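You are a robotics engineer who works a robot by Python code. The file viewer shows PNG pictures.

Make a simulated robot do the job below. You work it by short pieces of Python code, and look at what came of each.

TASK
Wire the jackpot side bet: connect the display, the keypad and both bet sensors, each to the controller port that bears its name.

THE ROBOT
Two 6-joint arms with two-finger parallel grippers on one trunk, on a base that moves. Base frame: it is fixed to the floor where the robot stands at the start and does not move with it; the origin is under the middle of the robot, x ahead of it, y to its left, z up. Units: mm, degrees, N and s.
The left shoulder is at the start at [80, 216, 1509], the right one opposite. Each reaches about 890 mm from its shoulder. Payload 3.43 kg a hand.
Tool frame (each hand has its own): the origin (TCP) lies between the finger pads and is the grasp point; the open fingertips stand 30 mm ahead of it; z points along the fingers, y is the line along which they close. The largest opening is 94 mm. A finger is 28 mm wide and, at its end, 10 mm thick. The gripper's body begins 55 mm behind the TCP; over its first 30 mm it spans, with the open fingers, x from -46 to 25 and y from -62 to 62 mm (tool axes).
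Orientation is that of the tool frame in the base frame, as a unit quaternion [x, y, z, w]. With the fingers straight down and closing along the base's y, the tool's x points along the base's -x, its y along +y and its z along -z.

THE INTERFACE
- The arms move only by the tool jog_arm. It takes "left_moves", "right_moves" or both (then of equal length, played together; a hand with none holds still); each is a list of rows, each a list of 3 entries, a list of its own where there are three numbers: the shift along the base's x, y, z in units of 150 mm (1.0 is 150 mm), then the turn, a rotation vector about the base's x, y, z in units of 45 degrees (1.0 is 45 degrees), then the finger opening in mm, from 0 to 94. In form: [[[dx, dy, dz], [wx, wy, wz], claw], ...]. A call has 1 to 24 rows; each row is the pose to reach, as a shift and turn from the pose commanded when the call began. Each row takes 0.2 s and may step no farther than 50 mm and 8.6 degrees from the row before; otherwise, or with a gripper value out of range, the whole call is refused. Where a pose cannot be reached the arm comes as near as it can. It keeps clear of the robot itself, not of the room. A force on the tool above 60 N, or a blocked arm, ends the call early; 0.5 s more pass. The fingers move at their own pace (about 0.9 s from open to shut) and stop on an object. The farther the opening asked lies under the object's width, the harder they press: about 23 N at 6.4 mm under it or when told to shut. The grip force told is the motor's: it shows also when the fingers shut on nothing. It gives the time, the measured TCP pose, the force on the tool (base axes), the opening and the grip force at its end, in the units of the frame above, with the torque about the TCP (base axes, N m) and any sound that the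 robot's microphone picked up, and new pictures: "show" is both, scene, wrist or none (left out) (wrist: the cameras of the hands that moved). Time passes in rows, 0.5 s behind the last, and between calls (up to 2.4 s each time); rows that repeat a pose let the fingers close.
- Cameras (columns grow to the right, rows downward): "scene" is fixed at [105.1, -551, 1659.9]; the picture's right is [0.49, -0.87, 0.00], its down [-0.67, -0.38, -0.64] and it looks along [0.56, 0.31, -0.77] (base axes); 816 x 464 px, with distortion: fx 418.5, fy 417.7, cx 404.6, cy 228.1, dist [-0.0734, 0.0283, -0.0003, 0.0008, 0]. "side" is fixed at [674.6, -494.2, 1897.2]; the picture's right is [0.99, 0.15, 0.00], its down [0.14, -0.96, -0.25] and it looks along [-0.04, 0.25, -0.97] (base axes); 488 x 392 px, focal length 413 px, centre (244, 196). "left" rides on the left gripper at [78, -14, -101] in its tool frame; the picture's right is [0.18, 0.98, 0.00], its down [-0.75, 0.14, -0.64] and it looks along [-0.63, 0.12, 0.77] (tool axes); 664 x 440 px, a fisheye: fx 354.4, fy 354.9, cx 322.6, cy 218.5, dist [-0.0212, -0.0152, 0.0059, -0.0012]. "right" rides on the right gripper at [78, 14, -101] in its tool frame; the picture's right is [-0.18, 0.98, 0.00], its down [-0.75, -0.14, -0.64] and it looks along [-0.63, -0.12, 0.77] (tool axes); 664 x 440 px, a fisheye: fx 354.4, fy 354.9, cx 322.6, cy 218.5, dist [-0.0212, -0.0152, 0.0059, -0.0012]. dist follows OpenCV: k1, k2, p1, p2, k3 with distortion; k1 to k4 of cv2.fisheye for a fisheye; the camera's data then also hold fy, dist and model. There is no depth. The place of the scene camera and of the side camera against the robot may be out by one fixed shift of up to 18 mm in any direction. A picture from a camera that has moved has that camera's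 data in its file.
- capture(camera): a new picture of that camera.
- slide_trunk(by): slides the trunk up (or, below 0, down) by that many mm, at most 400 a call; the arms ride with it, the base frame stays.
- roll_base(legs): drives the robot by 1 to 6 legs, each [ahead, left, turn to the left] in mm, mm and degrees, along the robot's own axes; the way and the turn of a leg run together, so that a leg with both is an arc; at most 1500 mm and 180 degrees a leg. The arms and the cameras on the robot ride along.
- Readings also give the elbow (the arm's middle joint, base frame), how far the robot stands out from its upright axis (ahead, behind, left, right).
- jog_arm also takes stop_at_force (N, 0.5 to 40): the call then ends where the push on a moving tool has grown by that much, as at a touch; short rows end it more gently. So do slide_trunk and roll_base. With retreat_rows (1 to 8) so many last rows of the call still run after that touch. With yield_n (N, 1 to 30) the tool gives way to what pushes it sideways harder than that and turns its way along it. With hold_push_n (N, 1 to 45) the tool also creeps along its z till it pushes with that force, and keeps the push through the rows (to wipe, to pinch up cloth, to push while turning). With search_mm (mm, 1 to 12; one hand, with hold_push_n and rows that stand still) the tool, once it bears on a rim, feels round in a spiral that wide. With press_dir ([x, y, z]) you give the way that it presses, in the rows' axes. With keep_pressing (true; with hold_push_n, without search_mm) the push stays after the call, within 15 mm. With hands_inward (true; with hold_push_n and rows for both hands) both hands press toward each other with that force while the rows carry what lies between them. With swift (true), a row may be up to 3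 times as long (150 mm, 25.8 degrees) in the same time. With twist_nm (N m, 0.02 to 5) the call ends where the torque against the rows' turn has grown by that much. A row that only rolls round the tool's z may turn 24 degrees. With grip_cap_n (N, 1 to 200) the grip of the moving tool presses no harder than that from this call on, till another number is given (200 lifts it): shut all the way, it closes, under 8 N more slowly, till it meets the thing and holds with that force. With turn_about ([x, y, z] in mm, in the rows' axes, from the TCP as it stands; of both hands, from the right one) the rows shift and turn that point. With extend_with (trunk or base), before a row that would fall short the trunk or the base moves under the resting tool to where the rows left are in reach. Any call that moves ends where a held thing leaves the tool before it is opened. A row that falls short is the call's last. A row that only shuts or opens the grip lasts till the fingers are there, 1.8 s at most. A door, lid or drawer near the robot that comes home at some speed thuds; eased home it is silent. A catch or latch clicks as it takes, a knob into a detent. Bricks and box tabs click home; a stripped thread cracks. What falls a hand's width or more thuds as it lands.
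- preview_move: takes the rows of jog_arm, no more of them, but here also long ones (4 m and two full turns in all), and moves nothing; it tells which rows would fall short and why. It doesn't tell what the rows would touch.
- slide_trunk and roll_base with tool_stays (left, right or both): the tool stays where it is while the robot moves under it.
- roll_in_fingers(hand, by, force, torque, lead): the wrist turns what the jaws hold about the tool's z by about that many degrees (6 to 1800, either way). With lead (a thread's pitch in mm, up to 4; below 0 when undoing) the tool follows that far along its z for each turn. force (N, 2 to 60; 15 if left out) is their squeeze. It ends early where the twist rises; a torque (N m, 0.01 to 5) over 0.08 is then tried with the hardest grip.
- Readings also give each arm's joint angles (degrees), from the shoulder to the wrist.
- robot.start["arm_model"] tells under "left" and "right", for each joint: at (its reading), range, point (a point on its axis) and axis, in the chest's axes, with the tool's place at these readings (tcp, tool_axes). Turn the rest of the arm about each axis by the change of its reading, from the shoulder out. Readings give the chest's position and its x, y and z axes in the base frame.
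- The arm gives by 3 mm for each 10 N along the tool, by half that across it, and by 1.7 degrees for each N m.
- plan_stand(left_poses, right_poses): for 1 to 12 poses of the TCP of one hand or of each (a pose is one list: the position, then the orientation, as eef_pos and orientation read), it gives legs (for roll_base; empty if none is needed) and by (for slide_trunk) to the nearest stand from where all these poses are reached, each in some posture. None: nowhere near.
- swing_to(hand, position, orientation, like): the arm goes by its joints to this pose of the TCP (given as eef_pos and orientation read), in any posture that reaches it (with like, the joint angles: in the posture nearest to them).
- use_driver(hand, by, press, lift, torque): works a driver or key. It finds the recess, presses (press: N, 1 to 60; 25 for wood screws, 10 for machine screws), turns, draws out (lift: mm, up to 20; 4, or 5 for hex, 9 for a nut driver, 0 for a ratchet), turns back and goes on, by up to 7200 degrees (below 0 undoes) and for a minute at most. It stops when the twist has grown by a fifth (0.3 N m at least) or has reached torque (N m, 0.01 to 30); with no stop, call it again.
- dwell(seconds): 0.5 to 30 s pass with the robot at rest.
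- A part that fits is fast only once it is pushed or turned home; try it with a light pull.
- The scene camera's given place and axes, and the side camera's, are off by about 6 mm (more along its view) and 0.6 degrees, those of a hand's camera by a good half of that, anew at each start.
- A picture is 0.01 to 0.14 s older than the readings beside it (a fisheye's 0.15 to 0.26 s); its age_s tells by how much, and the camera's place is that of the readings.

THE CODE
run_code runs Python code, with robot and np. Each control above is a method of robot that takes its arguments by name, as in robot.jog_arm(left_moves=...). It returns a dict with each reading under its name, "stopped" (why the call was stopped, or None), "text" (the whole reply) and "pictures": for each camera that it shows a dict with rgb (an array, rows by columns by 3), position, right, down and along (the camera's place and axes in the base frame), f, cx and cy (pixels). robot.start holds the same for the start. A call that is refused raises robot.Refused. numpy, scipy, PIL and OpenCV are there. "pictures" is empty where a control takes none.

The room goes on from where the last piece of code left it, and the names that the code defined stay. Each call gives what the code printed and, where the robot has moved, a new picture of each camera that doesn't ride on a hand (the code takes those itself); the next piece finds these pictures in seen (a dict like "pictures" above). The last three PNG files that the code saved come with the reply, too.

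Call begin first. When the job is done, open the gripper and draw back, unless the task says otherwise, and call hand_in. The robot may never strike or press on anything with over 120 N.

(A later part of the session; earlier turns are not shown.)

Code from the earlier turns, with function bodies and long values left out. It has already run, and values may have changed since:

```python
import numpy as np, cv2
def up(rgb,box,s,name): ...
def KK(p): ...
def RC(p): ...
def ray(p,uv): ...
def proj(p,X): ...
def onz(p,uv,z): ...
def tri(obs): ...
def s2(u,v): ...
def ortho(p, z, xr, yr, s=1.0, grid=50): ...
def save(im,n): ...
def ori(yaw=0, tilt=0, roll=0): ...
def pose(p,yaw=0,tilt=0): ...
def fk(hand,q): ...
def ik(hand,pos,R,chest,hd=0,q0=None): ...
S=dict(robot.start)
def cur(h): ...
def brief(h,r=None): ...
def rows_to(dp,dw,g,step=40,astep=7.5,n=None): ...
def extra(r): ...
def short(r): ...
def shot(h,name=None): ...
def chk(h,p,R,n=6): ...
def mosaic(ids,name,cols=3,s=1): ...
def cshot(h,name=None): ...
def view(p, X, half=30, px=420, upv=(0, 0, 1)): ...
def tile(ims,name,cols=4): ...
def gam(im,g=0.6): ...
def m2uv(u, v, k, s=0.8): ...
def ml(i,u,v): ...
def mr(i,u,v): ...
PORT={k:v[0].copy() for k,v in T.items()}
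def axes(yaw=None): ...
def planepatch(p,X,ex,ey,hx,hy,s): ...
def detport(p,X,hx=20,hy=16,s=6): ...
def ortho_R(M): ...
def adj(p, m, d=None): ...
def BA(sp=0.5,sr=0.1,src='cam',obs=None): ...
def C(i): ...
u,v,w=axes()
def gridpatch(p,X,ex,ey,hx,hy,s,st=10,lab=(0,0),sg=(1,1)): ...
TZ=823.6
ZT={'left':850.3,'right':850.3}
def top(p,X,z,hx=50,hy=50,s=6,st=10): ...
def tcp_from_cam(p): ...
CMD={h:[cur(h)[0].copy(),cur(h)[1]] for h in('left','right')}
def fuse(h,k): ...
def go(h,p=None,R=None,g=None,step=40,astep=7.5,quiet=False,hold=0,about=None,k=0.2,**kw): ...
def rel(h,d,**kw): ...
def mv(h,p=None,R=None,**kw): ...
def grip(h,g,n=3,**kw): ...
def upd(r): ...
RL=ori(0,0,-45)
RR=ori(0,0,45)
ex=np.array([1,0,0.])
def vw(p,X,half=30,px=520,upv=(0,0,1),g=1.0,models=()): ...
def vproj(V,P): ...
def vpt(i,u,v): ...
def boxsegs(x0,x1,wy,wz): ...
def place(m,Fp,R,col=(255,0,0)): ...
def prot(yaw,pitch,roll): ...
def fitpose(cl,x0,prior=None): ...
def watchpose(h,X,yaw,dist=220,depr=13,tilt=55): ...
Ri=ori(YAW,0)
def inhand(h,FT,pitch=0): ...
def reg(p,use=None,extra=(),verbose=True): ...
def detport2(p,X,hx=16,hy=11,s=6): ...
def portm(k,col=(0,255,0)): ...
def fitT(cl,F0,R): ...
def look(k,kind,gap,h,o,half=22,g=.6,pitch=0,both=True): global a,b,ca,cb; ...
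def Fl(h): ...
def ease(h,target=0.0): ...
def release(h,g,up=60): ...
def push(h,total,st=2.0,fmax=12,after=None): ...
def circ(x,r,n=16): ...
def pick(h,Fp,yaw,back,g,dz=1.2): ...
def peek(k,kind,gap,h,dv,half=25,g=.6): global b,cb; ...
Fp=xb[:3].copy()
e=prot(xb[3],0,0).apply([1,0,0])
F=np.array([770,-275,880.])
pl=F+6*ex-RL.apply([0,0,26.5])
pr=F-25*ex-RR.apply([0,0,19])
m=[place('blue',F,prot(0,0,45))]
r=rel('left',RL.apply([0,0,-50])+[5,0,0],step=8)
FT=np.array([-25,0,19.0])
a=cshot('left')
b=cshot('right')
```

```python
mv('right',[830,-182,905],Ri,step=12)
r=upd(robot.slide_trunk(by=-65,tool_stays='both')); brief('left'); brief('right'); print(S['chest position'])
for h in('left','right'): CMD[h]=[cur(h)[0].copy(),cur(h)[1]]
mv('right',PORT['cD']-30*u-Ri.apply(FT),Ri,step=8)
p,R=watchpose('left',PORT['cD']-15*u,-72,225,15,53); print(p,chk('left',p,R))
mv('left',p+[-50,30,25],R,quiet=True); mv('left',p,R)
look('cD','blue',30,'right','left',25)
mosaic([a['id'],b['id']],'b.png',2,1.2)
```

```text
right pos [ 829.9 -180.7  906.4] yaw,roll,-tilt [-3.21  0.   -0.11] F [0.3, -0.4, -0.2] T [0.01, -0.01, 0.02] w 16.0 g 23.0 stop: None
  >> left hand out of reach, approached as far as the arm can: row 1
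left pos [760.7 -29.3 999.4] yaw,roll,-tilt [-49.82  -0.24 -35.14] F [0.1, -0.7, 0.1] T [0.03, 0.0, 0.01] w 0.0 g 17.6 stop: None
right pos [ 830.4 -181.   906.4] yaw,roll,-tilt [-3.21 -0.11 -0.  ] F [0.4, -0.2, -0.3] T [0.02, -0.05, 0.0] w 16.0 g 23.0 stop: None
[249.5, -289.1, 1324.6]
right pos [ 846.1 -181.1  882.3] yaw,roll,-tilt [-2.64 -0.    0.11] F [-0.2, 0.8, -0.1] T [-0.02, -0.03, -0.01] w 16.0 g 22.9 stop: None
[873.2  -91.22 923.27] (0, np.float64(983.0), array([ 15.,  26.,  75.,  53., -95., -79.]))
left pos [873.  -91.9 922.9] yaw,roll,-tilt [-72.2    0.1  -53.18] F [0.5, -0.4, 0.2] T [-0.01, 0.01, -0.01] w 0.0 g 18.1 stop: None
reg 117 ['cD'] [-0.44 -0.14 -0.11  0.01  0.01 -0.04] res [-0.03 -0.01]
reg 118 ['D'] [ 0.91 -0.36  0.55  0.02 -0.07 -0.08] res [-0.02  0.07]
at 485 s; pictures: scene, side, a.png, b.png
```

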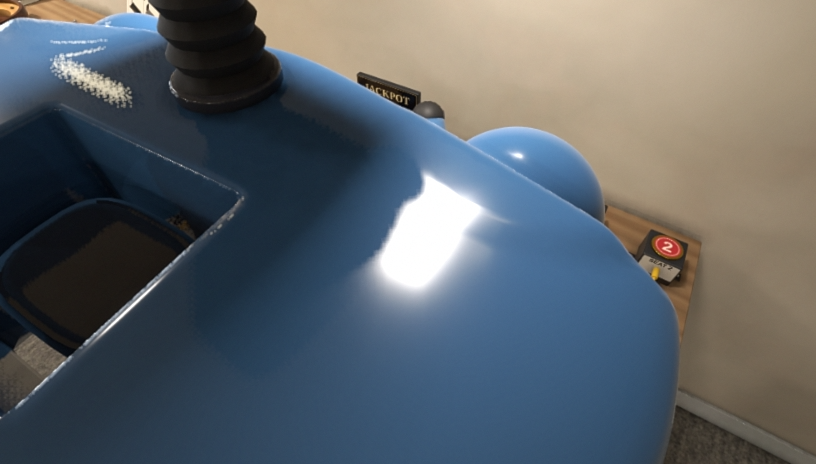

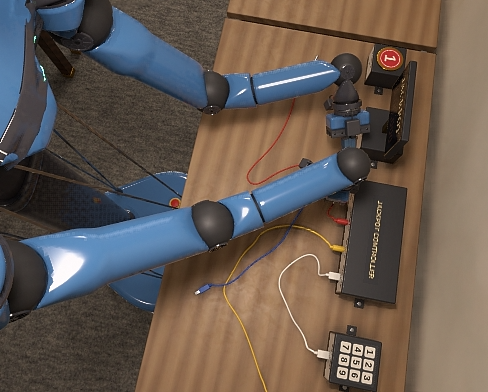

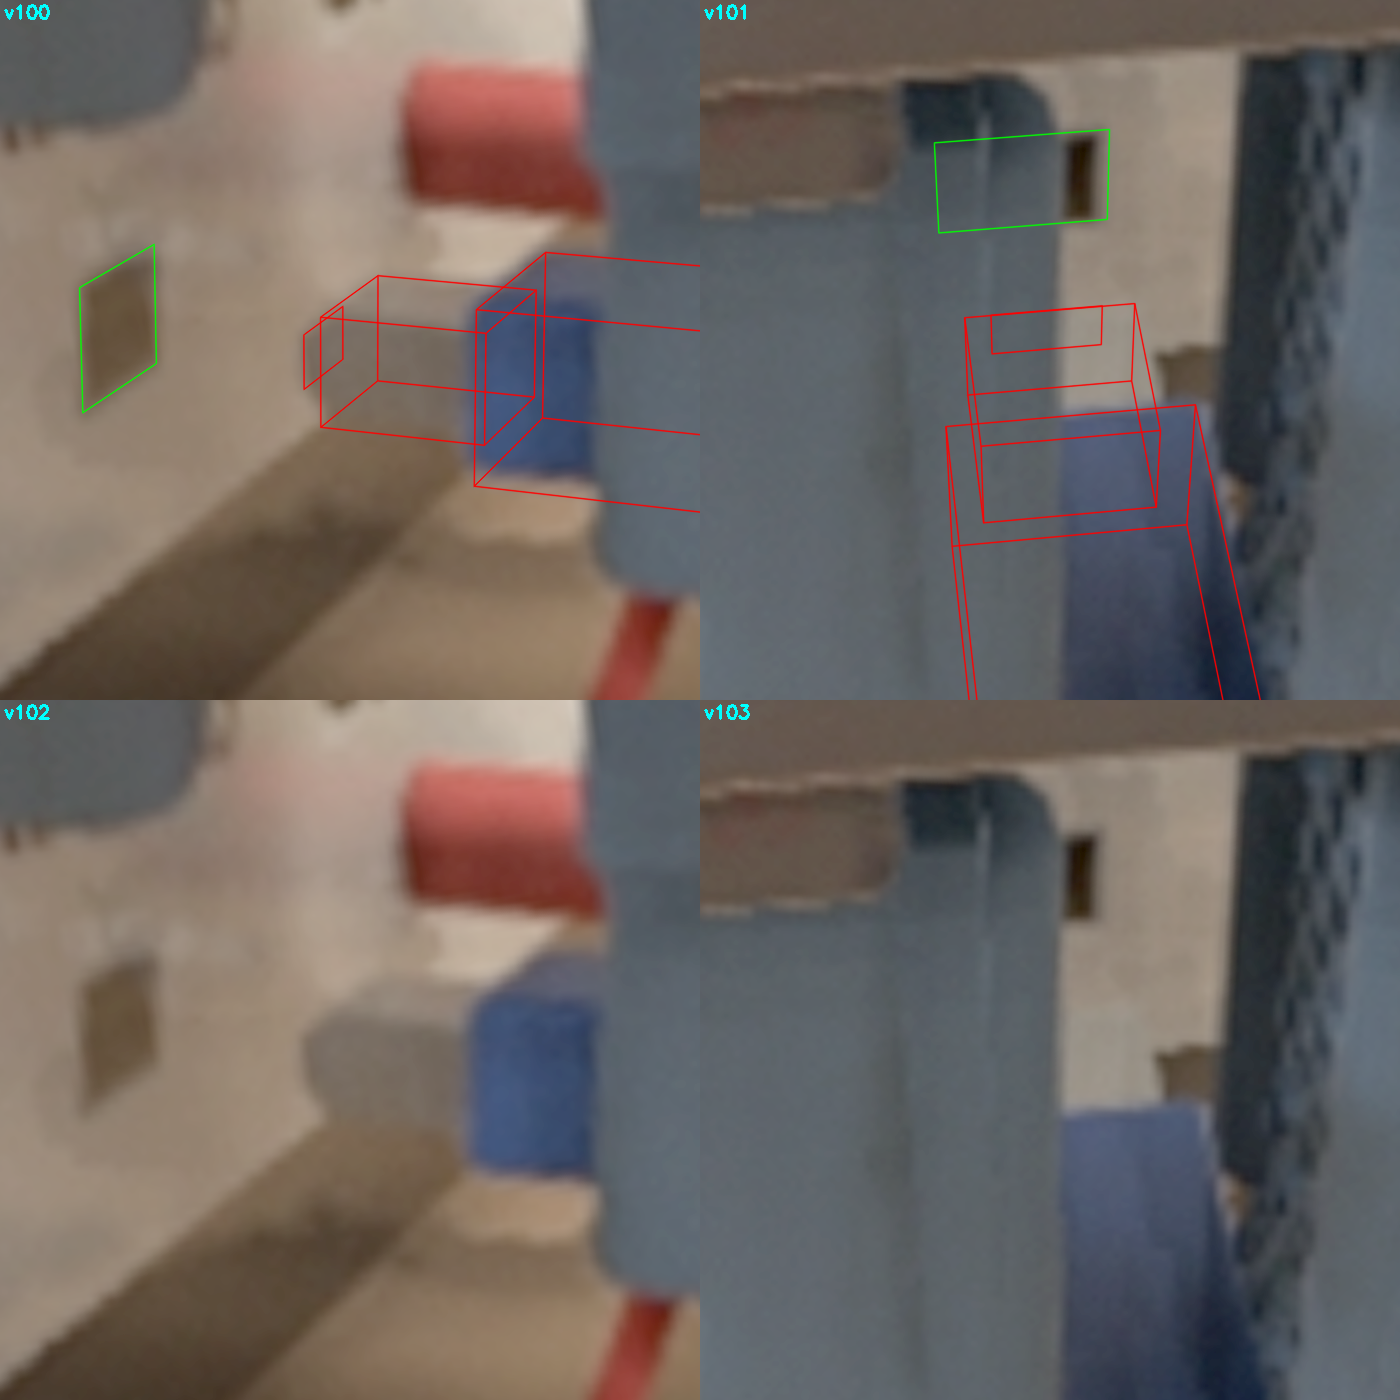

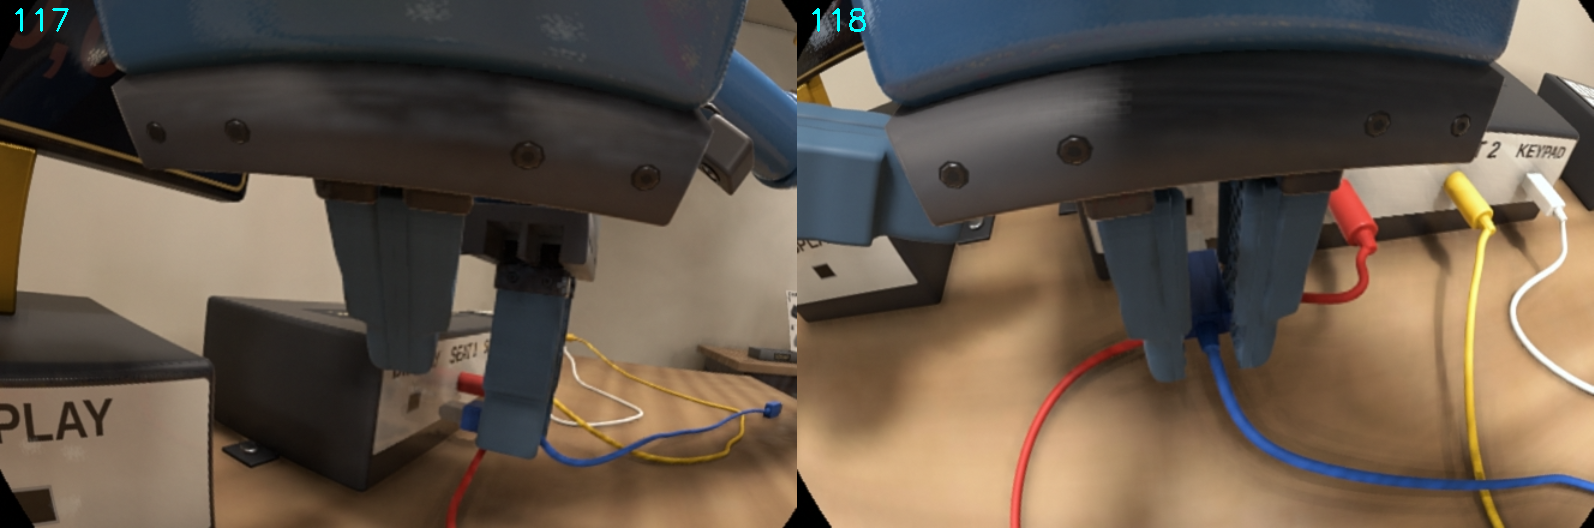

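```python
r=upd(robot.slide_trunk(by=-25,tool_stays='both')); brief('left'); brief('right'); print(S['chest position'])
rel('right',12*u+1.3*v-0.6*w,step=3)
look('cD','blue',18,'right','left',20)
```

```text
left pos [872.6 -91.5 921.7] yaw,roll,-tilt [-71.95   0.26 -53.13] F [-1.0, -0.5, 0.1] T [-0.02, -0.04, 0.01] w 0.0 g 17.7 stop: None
right pos [ 846.3 -180.9  882.5] yaw,roll,-tilt [-2.64  0.    0.  ] F [0.9, -0.8, -0.8] T [0.0, -0.03, 0.0] w 16.0 g 23.1 stop: None
[251.0, -288.4, 1298.7]
right pos [ 858.8 -180.5  882.1] yaw,roll,-tilt [-2.64  0.    0.  ] F [0.0, 0.5, 0.3] T [0.0, -0.04, 0.0] w 16.0 g 23.5 stop: None
reg 119 ['cD'] [-0.64 -0.23 -0.05 -0.    0.02 -0.06] res [-0.04 -0.01]
reg 120 ['D'] [ 0.14 -0.2  -0.14 -0.02  0.   -0.02] res [-0.02  0.  ]
at 489 s; pictures: scene, side, a.png
```

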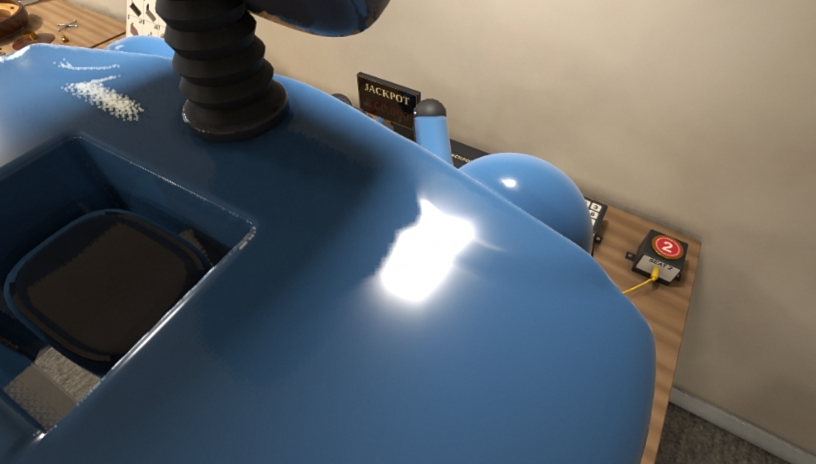

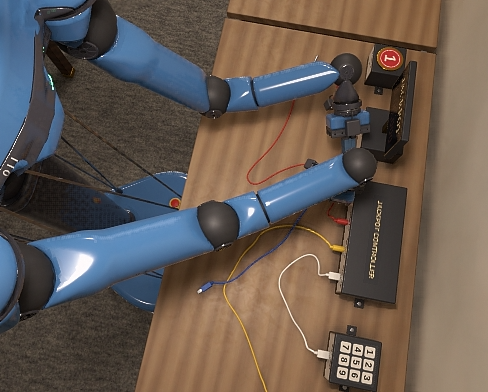

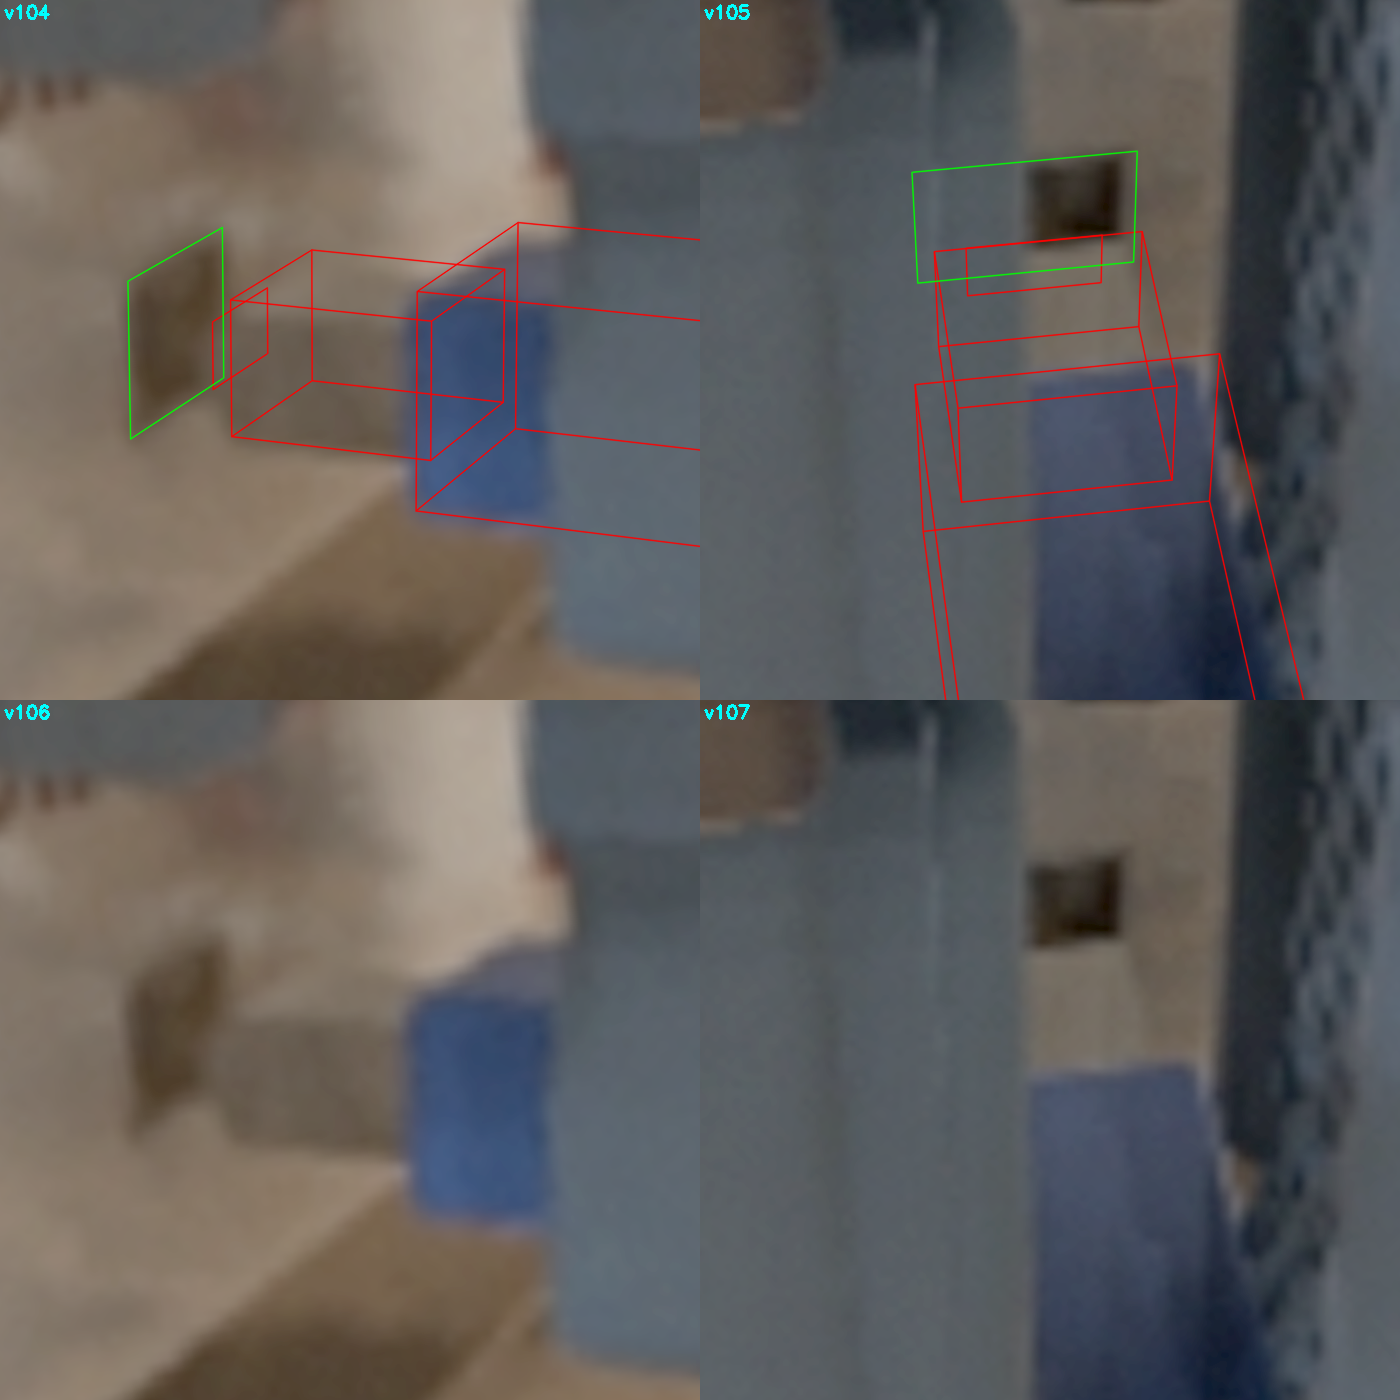

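```python
rel('right',-0.4*v+0.4*w,quiet=True)
print(push('right',8,2,7))
if np.linalg.norm(Fl('right'))<6: print(push('right',26,2,21,after=14))
look('cD','blue',0,'right','left',22)
```

```text
cmd 2.0 meas 2.7 F [-0.72  0.36 -0.3 ] T [-0.02, -0.05, -0.01] w 16.0
cmd 4.0 meas 4.1 F [0.8  0.04 1.  ] T [0.0, 0.01, 0.03] w 16.0
cmd 6.0 meas 6.1 F [-0.79 -0.14 -0.4 ] T [0.0, 0.0, 0.0] w 16.0
cmd 8.0 meas 7.7 F [-1.97  1.3  -1.6 ] T [0.02, 0.08, 0.05] w 16.0
False
cmd 2.0 meas 0.1 F [-4.45  0.77 -1.9 ] T [0.01, 0.14, 0.0] w 16.0
cmd 4.0 meas 2.9 F [-4.49  1.57 -1.1 ] T [0.01, 0.14, 0.06] w 16.0
cmd 6.0 meas 2.8 F [-6.5   1.76 -0.3 ] T [-0.01, 0.13, 0.07] w 16.0
cmd 8.0 meas 3.6 F [-7.72  0.2  -0.9 ] T [0.0, 0.24, 0.01] w 16.0
cmd 10.0 meas 5.5 F [-11.8   -0.22   0.4 ] T [0.01, 0.23, 0.01] w 16.0
  >> heard: snap
cmd 12.0 meas 9.5 F [-8.56  0.85 -0.2 ] T [0.03, 0.2, 0.02] w 16.0
cmd 14.0 meas 8.9 F [-10.51  -0.05   0.6 ] T [0.02, 0.23, -0.01] w 16.0
cmd 16.0 meas 9.0 F [-15.14   0.31  -0.9 ] T [0.01, 0.28, -0.01] w 16.0
True
reg 121 [] [0. 0. 0. 0. 0. 0.] res []
reg 122 [] [0. 0. 0. 0. 0. 0.] res []
at 501 s; pictures: scene, side, a.png
```

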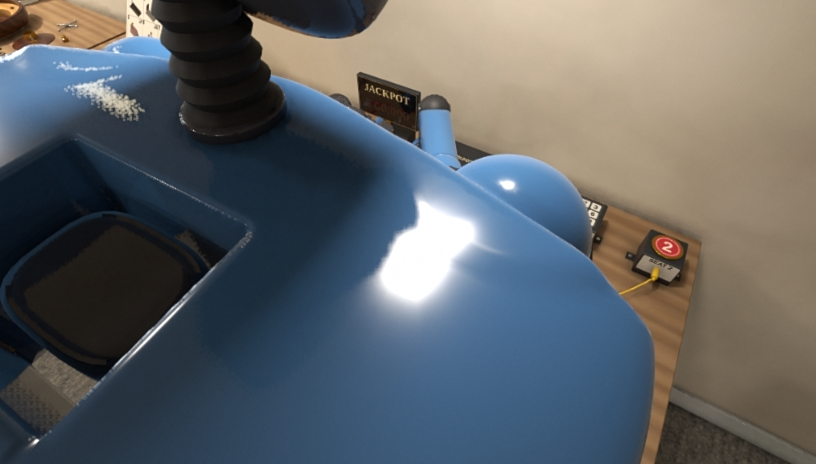

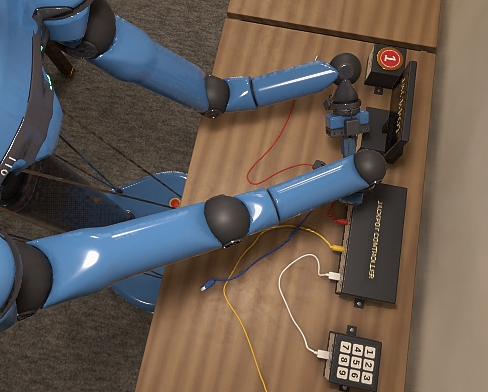

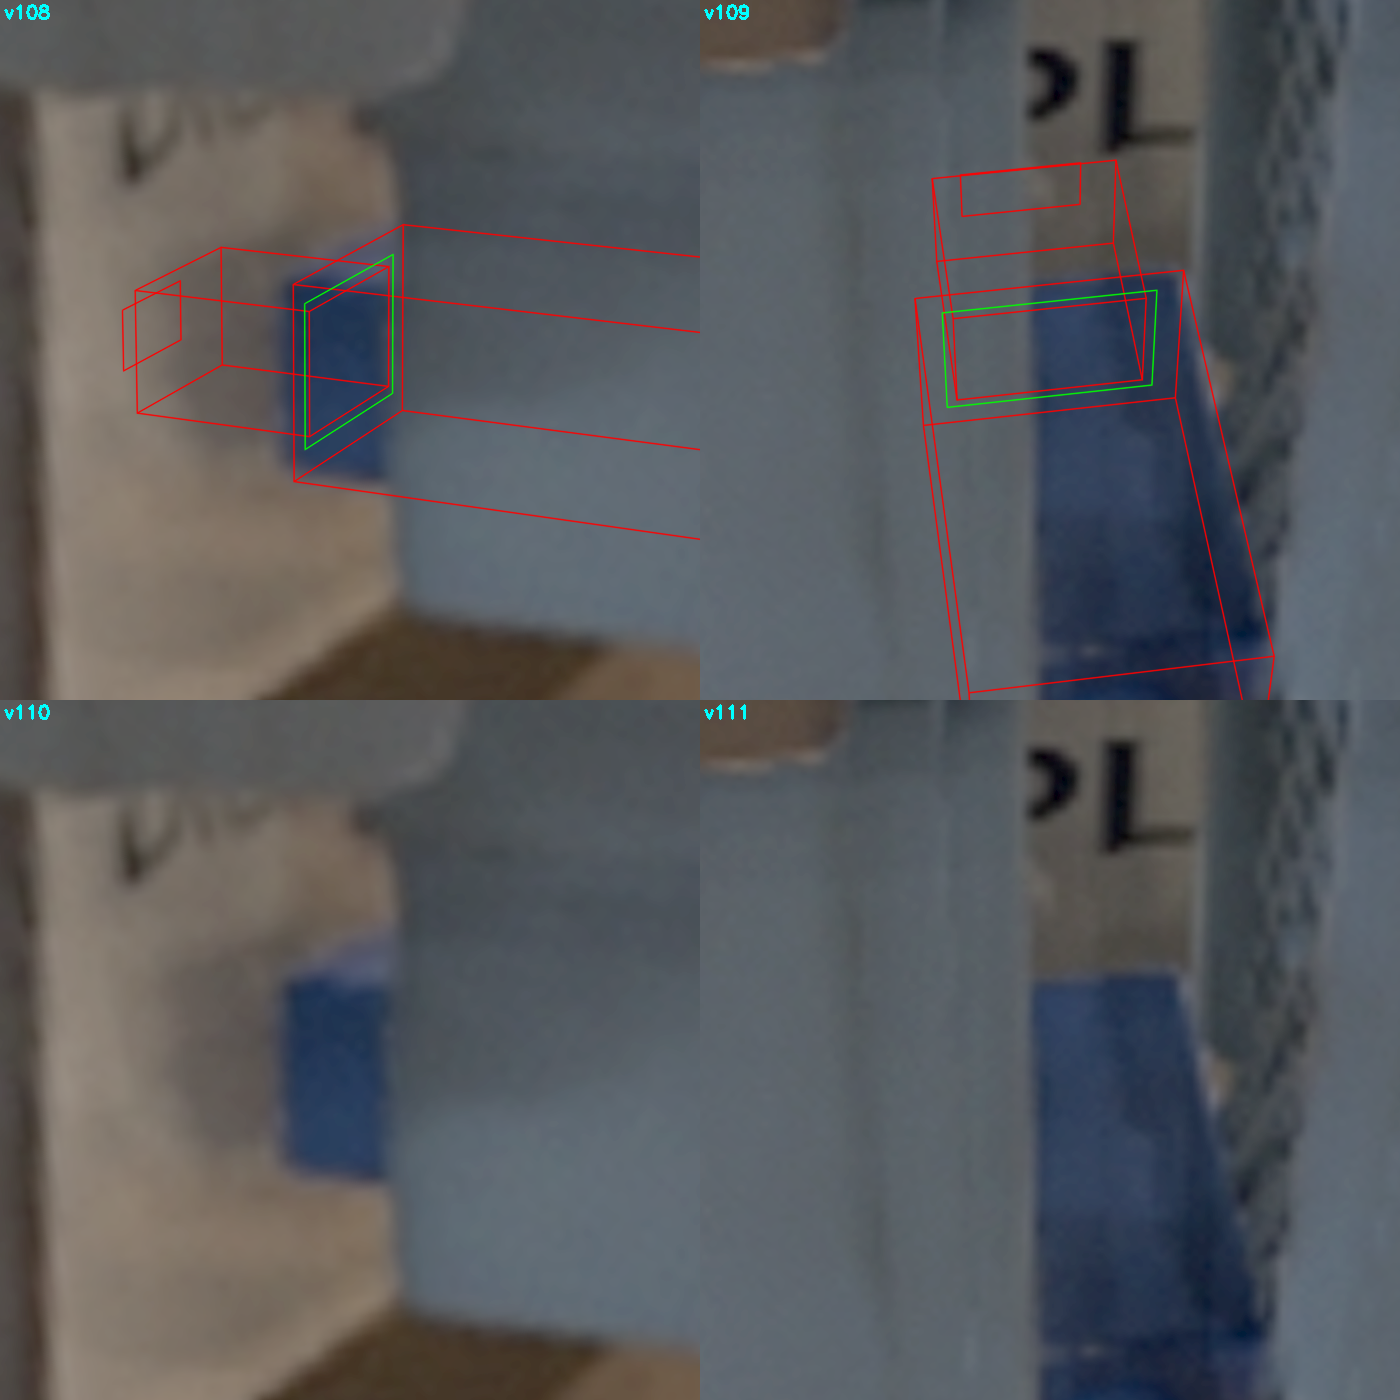

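```python
release('right',32,50)
a=cshot('left'); b=cshot('right')
tile([vw(C(a),PORT['cD']-12*u,30,600,g=.8),vw(C(b),PORT['cD']-12*u,30,600,g=.8)],'b.png',2)
mv('left',[800,-40,945],ori(-50,45),quiet=True)
mv('right',[810,-330,935],ori(0,20),quiet=True)
r=upd(robot.slide_trunk(by=95)); print(S['chest position'])
for h in('left','right'): CMD[h]=[cur(h)[0].copy(),cur(h)[1]]
mv('right',[720,-680,960],ori(20,20),g=94,quiet=True)
mv('left',[700,-200,980],ori(0,25),g=70,quiet=True)
Xs=onz(robot.capture(camera='side')['pictures']['side'],(208,286),832); print(Xs)
mv('left',[610,-400,920],ori(30,5),quiet=True)
mv('left',[570,-458,895],ori(45,0))
a=cshot('left'); mosaic([a['id']],'c.png',1,1.5)
save(top(a,(570,-455),TZ+14,60,50,7),'a.png')
```

```text
eased [ 2.37  0.62 -1.4 ] [ 874.7 -181.1  880.4]
eased [ 0.06  0.7  -1.6 ] [ 874.8 -181.1  880.5]
right pos [ 875.4 -181.4  932.5] yaw,roll,-tilt [-2.64  0.11  0.23] F [0.0, -0.4, -0.4] T [-0.02, 0.03, 0.01] w 32.0 g 0.1 stop: None
[251.0, -288.6, 1392.4]
[ 578.59 -466.74  832.  ]
  >> left hand out of reach, approached as far as the arm can: row 3 (row 3: the arm would meet the robot's body; short by 14.0 mm and 3.0 degrees)
left pos [ 577.  -449.3  901.1] yaw,roll,-tilt [42.45  0.03 -0.87] F [-0.1, 0.0, -0.6] T [0.0, -0.01, 0.0] w 69.8 g 0.0 stop: None
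Traceback (most recent call last):
  File "code69", line 13, in <module>
    mv('left',[570,-458,895],ori(45,0))
    ~~^^^^^^^^^^^^^^^^^^^^^^^^^^^^^^^^^
  File "code19", line 29, in mv
    r=go(h,p,R,**kw); assert not short(r),r['text']
                             ^^^^^^^^^^^^
AssertionError: clock: 523.5
left_eef_pos: [577.0, -449.3, 901.1]
left_orientation: [-0.362, 0.932, 0.003, 0.007]
left_wrist_force: [-0.1, 0.0, -0.6]
left_torque: [0.0, -0.01, 0.0]
left_gripper_width: 69.8
left_grip_force: 0.0
left_joint angles: [-57.1, 15.7, 0.0, 90.4, -1.0, -106.3, 99.2]
left_elbow: [403.5, -184.6, 1052.6]
left hand out of reach, approached as far as the arm can: row 3 (row 3: the arm would meet the robot's body; short by 14.0 mm and 3.0 degrees)
right_eef_pos: [720.0, -678.9, 960.7]
right_orientation: [-0.171, 0.97, 0.029, 0.171]
right_wrist_force: [-0.1, -0.1, -0.6]
right_torque: [-0.01, -0.02, 0.03]
right_gripper_width: 93.5
right_grip_force: 0.1
right_joint angles: [31.6, 7.2, 0.0, 110.9, 15.9, -104.7, -45.6]
right_elbow: [398.9, -545.1, 1037.1]
left joints allow a turn about the tool's z of: [270.0, -70.0]
trunk travel left (down, up): [-723.0, 117.0]
robot x, y, heading: [250.7, -290.0, 0.3]
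stands out: [510.0, 407.0, 344.0, 470.0]
chest position: [249.3, -289.2, 1392.5]
chest axes: [[1.0, 0.0031, -0.0003], [-0.0031, 1.0, 0.0004], [0.0003, -0.0004, 1.0]]
at 524 s; pictures: scene, side, b.png
```

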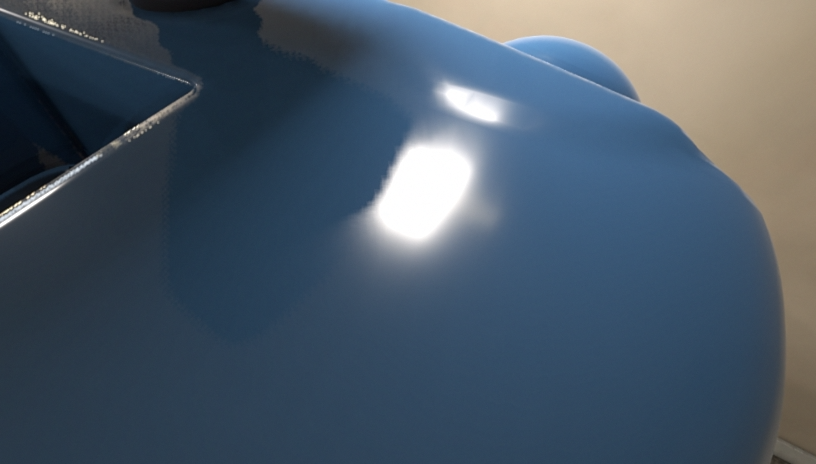

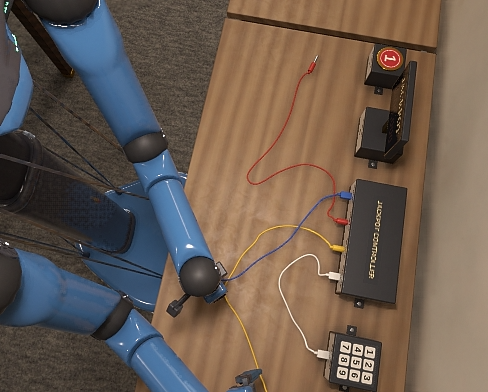

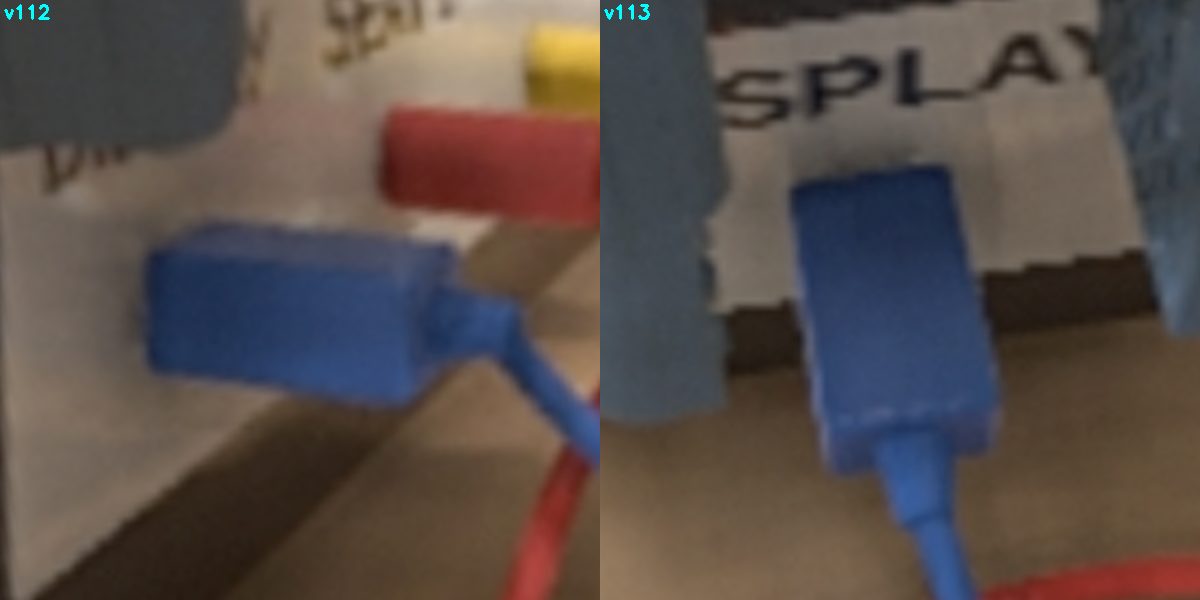

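```python
a=cshot('left'); 
mv('left',[700,-120,970],ori(0,25),quiet=True)
mv('right',[620,-520,925],ori(45,10),g=70,quiet=True)
mv('right',[578,-460,893],ori(45,0),g=70)
b=cshot('right')
tile([top(a,(575,-460),TZ+14,55,50,7),top(b,(575,-460),TZ+14,55,50,7)],'a.png',2)
tile([vw(C(a),[575,-460,832],40,700),vw(C(b),[575,-460,832],40,700)],'b.png',2)
```

```text
right pos [ 578.5 -460.1  892.1] yaw,roll,-tilt [44.92 -0.06  0.15] F [0.5, 0.5, 0.1] T [0.01, -0.01, -0.01] w 69.7 g 0.0 stop: None
at 529 s; pictures: scene, side, a.png, b.png
```

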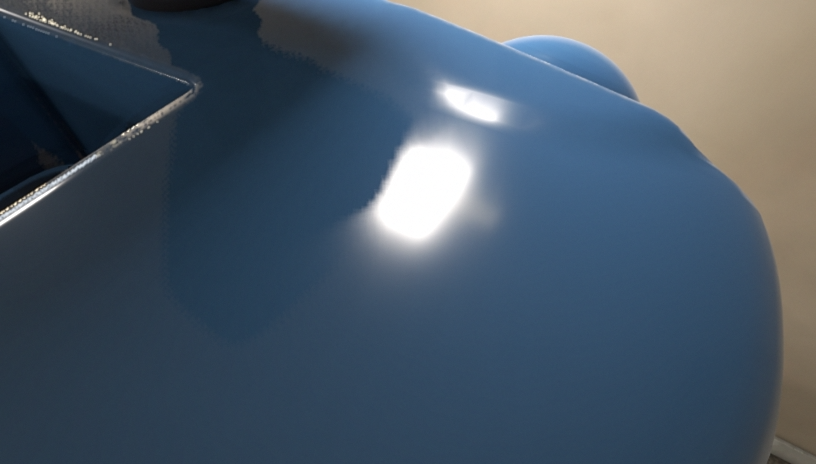

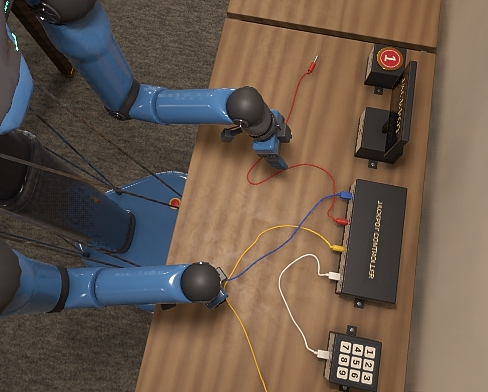

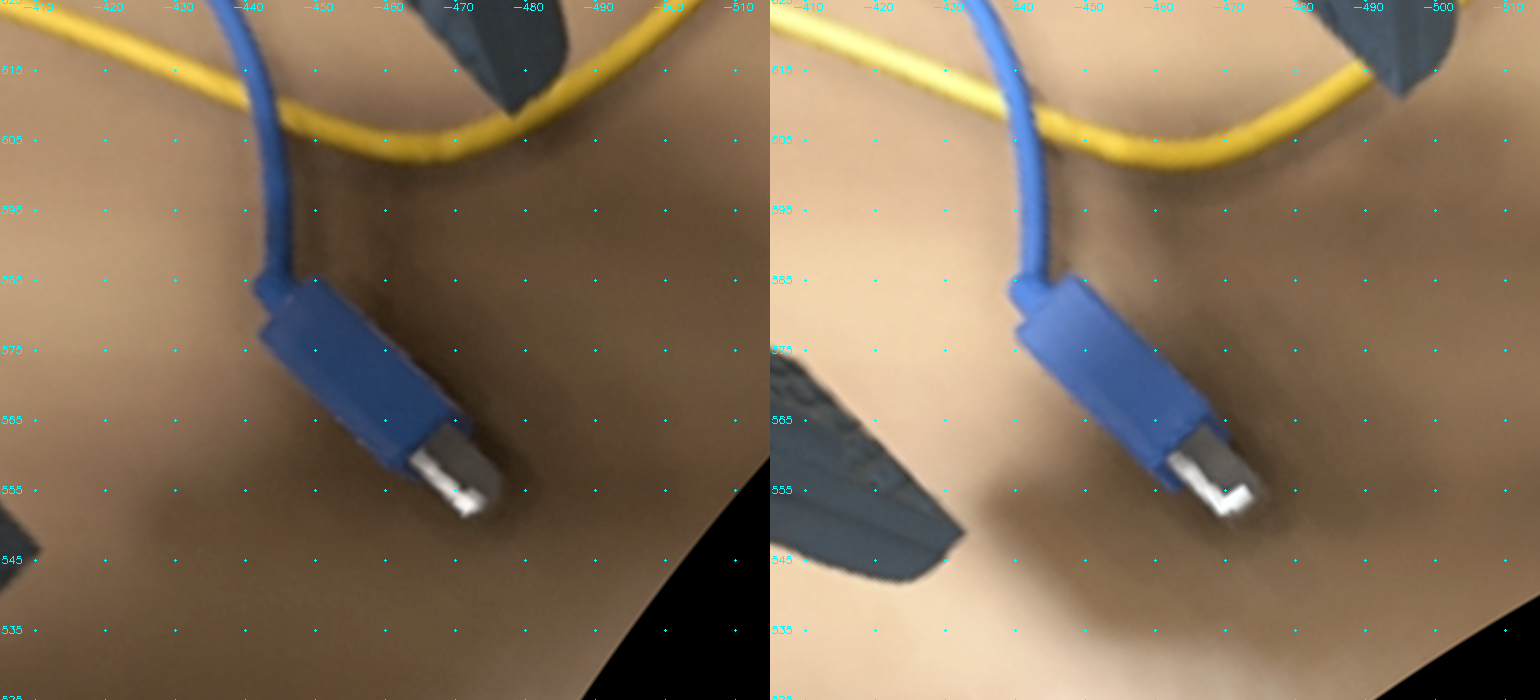

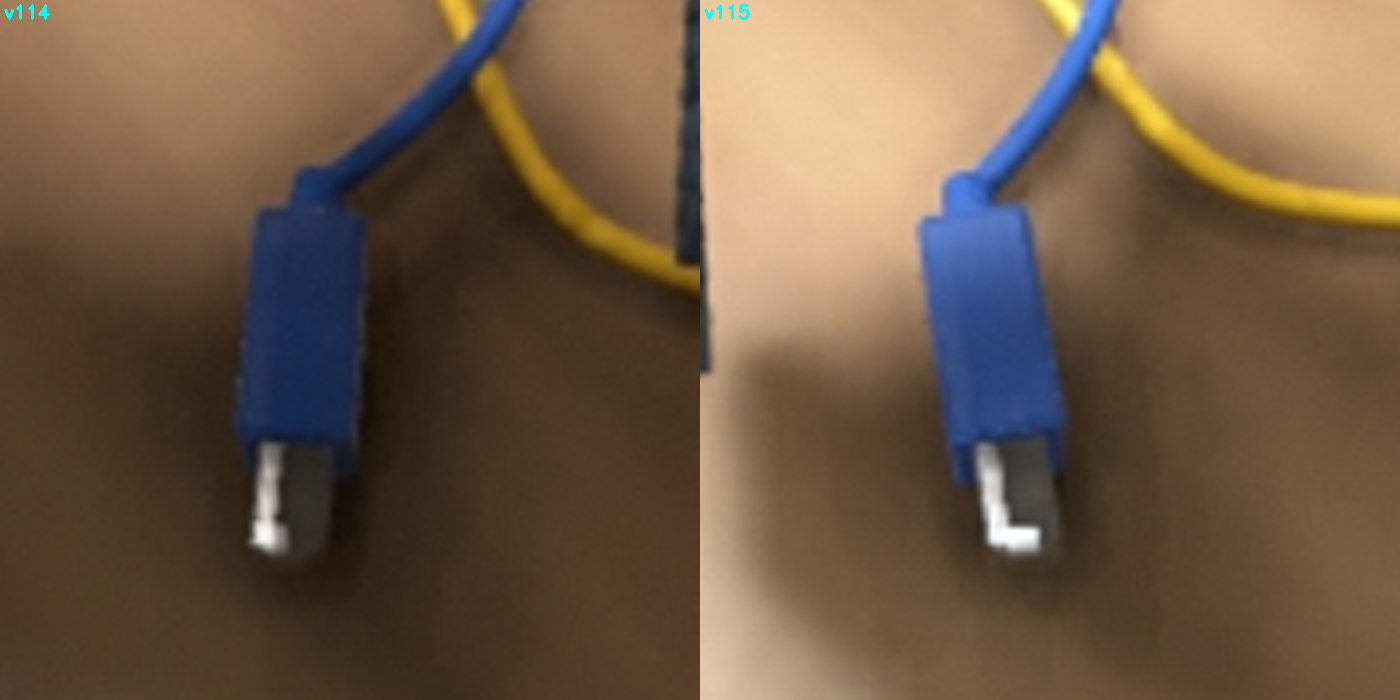

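```python
p=np.array([568,-458.])
mv('right',[p[0],p[1],875],ori(45,0),g=26,quiet=True)
mv('right',[p[0],p[1],ZT['right']+6],ori(45,0),step=4,stop_at_force=4)
grip('right',0); assert 10<S['right_gripper_width']<14
zg=CMD['right'][0][2]
rel('right',[4,4,10],step=4,quiet=True)
mv('left',[700,80,970],ori(20,25),quiet=True)
mv('right',[600,-410,892],ori(25,0),step=10,astep=4,quiet=True)
mv('right',[600,-310,895],ori(-20,0),step=12,astep=5)
mv('right',[600,-230,895],ori(-70,0),step=12,astep=5)
b=cshot('right'); mosaic([b['id']],'a.png',1,1.5)
```

```text
right pos [ 567.3 -458.4  856.1] yaw,roll,-tilt [45.39 -0.02  0.26] F [-0.4, -0.5, -0.2] T [0.01, 0.0, -0.01] w 26.0 g 0.0 stop: None
right pos [ 567.4 -458.4  855.9] yaw,roll,-tilt [44.92 -0.11  0.04] F [-0.4, 0.2, 0.8] T [0.01, -0.01, -0.02] w 12.1 g 23.1 stop: None
right pos [ 600.4 -309.5  894.8] yaw,roll,-tilt [-20.28  -0.19  -0.27] F [0.3, 0.1, -0.7] T [-0.02, 0.02, 0.02] w 12.1 g 22.8 stop: None
right pos [ 599.2 -229.2  894.1] yaw,roll,-tilt [-70.21   0.03   0.16] F [1.1, 0.4, -0.3] T [0.05, 0.03, -0.02] w 12.1 g 23.1 stop: None
at 542 s; pictures: scene, side, a.png
```

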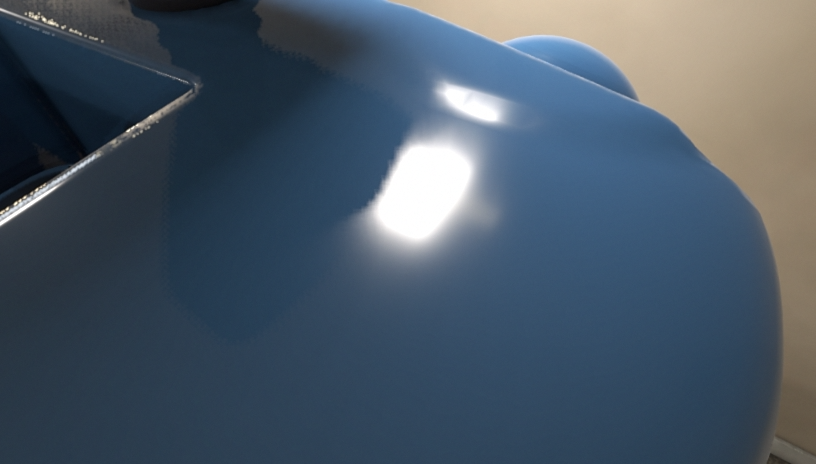

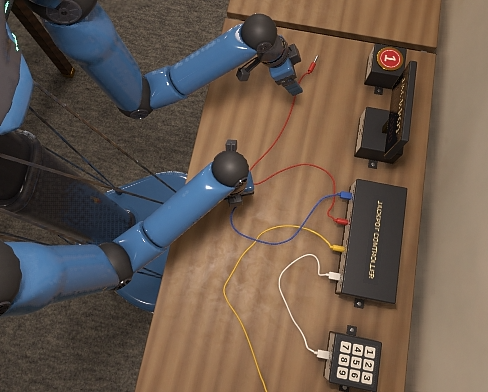

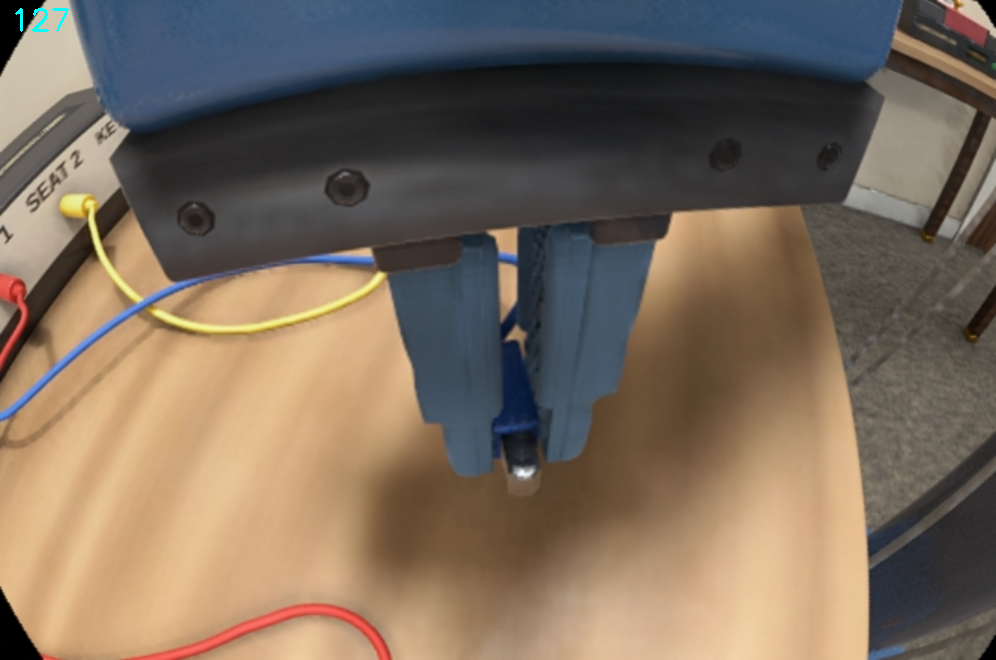

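```python
mv('right',[625,-235,892],ori(-100,0),step=12,astep=5,quiet=True)
r=go('right',[625,-235,zg+0.5],step=4,stop_at_force=4)
grip('right',32,quiet=True)
mv('right',[625,-235,895],step=10,quiet=True)
mv('right',[700,-480,945],ori(-30,15),quiet=True)
sd=robot.capture(camera='side')['pictures']['side']
mv('left',[680,-120,940],ori(40,15),g=70,quiet=True)
mv('left',[625,-225,895],ori(85,0))
a=cshot('left')
save(top(a,(620,-230),TZ+16,60,50,7),'a.png')
```

```text
right pos [ 624.8 -235.4  855.7] yaw,roll,-tilt [-100.23    0.2    -0.47] F [0.5, -0.8, -0.5] T [0.0, 0.0, -0.04] w 12.1 g 22.7 stop: None
left pos [ 624.4 -224.1  893.6] yaw,roll,-tilt [84.89 -0.25  0.07] F [-0.2, 1.3, 0.0] T [-0.01, 0.01, 0.01] w 69.8 g 0.1 stop: None
at 555 s; pictures: scene, side, a.png
```

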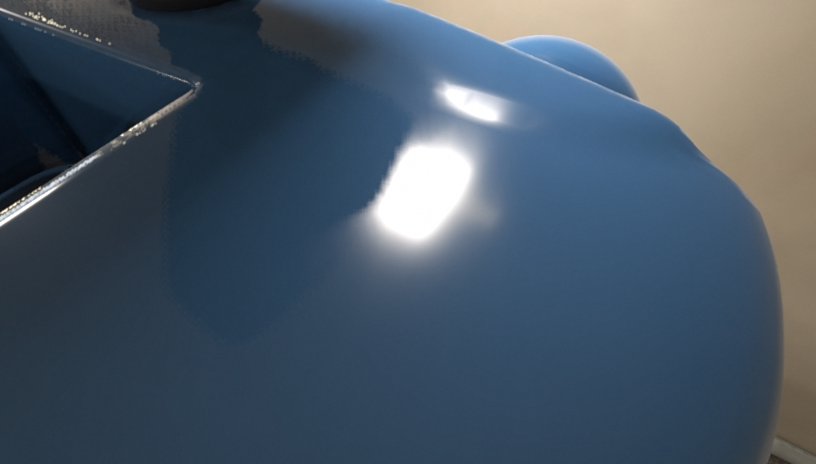

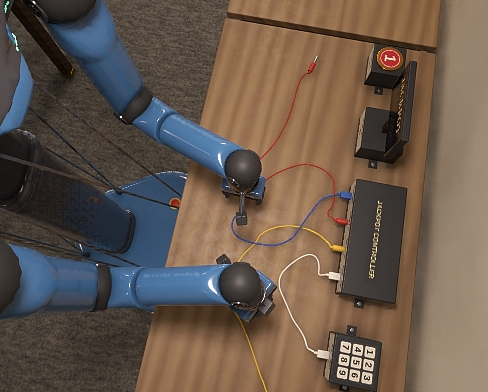

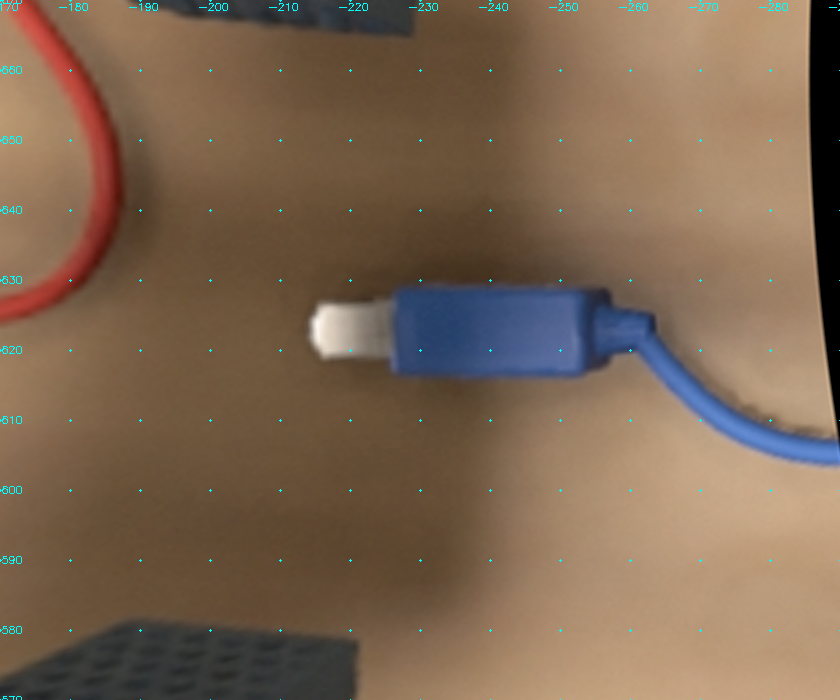

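```python
Fp=np.array([622.7,-226,TZ+8]); a=pick('left',Fp,90,-6,28,dz=5)
grip('left',0); assert 10<S['left_gripper_width']<14
rel('left',[0,0,40],step=8,quiet=True)
mv('left',[730,-215,910],ori(35,0),step=12,astep=5)
r=upd(robot.roll_base(legs=[[0,200,0]])); print(r['text'])
for h in('left','right'): CMD[h]=[cur(h)[0].copy(),cur(h)[1]]
a=cshot('left'); b=cshot('right'); mosaic([a['id'],b['id']],'b.png',2,1.2)
```

```text
left pos [ 623.3 -220.7  856.3] yaw,roll,-tilt [89.84 -0.08  0.08] F [-0.3, 0.8, 0.0] T [0.02, 0.03, 0.02] w 28.2 g 0.0 stop: None
left pos [ 622.5 -219.3  856. ] yaw,roll,-tilt [89.84 -0.16 -0.  ] F [0.8, 1.1, 0.2] T [-0.03, -0.01, 0.02] w 11.8 g 22.9 stop: None
left pos [ 731.  -213.9  909.3] yaw,roll,-tilt [35.28  0.18  0.18] F [-0.4, -0.3, -0.1] T [0.01, -0.01, 0.03] w 11.8 g 22.6 stop: None
clock: 565.1
left_eef_pos: [728.6, -15.3, 909.5]
left_orientation: [-0.299, 0.954, -0.001, -0.003]
left_wrist_force: [0.3, 0.7, -0.3]
left_torque: [0.0, -0.01, 0.03]
left_gripper_width: 11.8
left_grip_force: 23.0
left_joint angles: [-19.5, 12.3, 0.0, 96.9, 0.1, -109.4, 54.2]
left_elbow: [435.4, 87.9, 1046.1]
right_eef_pos: [697.0, -281.2, 945.6]
right_orientation: [0.257, 0.958, -0.034, 0.126]
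right_wrist_force: [-1.1, 0.0, 0.4]
right_torque: [0.0, -0.01, 0.0]
right_gripper_width: 32.0
right_grip_force: 0.1
right_joint angles: [-8.7, -1.4, 0.0, 119.1, -9.7, -105.7, 35.2]
right_elbow: [357.0, -303.2, 1029.6]
trunk travel left (down, up): [-723.0, 117.0]
robot x, y, heading: [248.5, -89.5, 0.1]
stands out: [530.0, 408.0, 360.0, 355.0]
chest position: [249.7, -87.8, 1391.0]
chest axes: [[1.0, 0.0022, -0.0002], [-0.0022, 1.0, -0.0018], [0.0002, 0.0018, 1.0]]
at 566 s; pictures: scene, side, b.png
```

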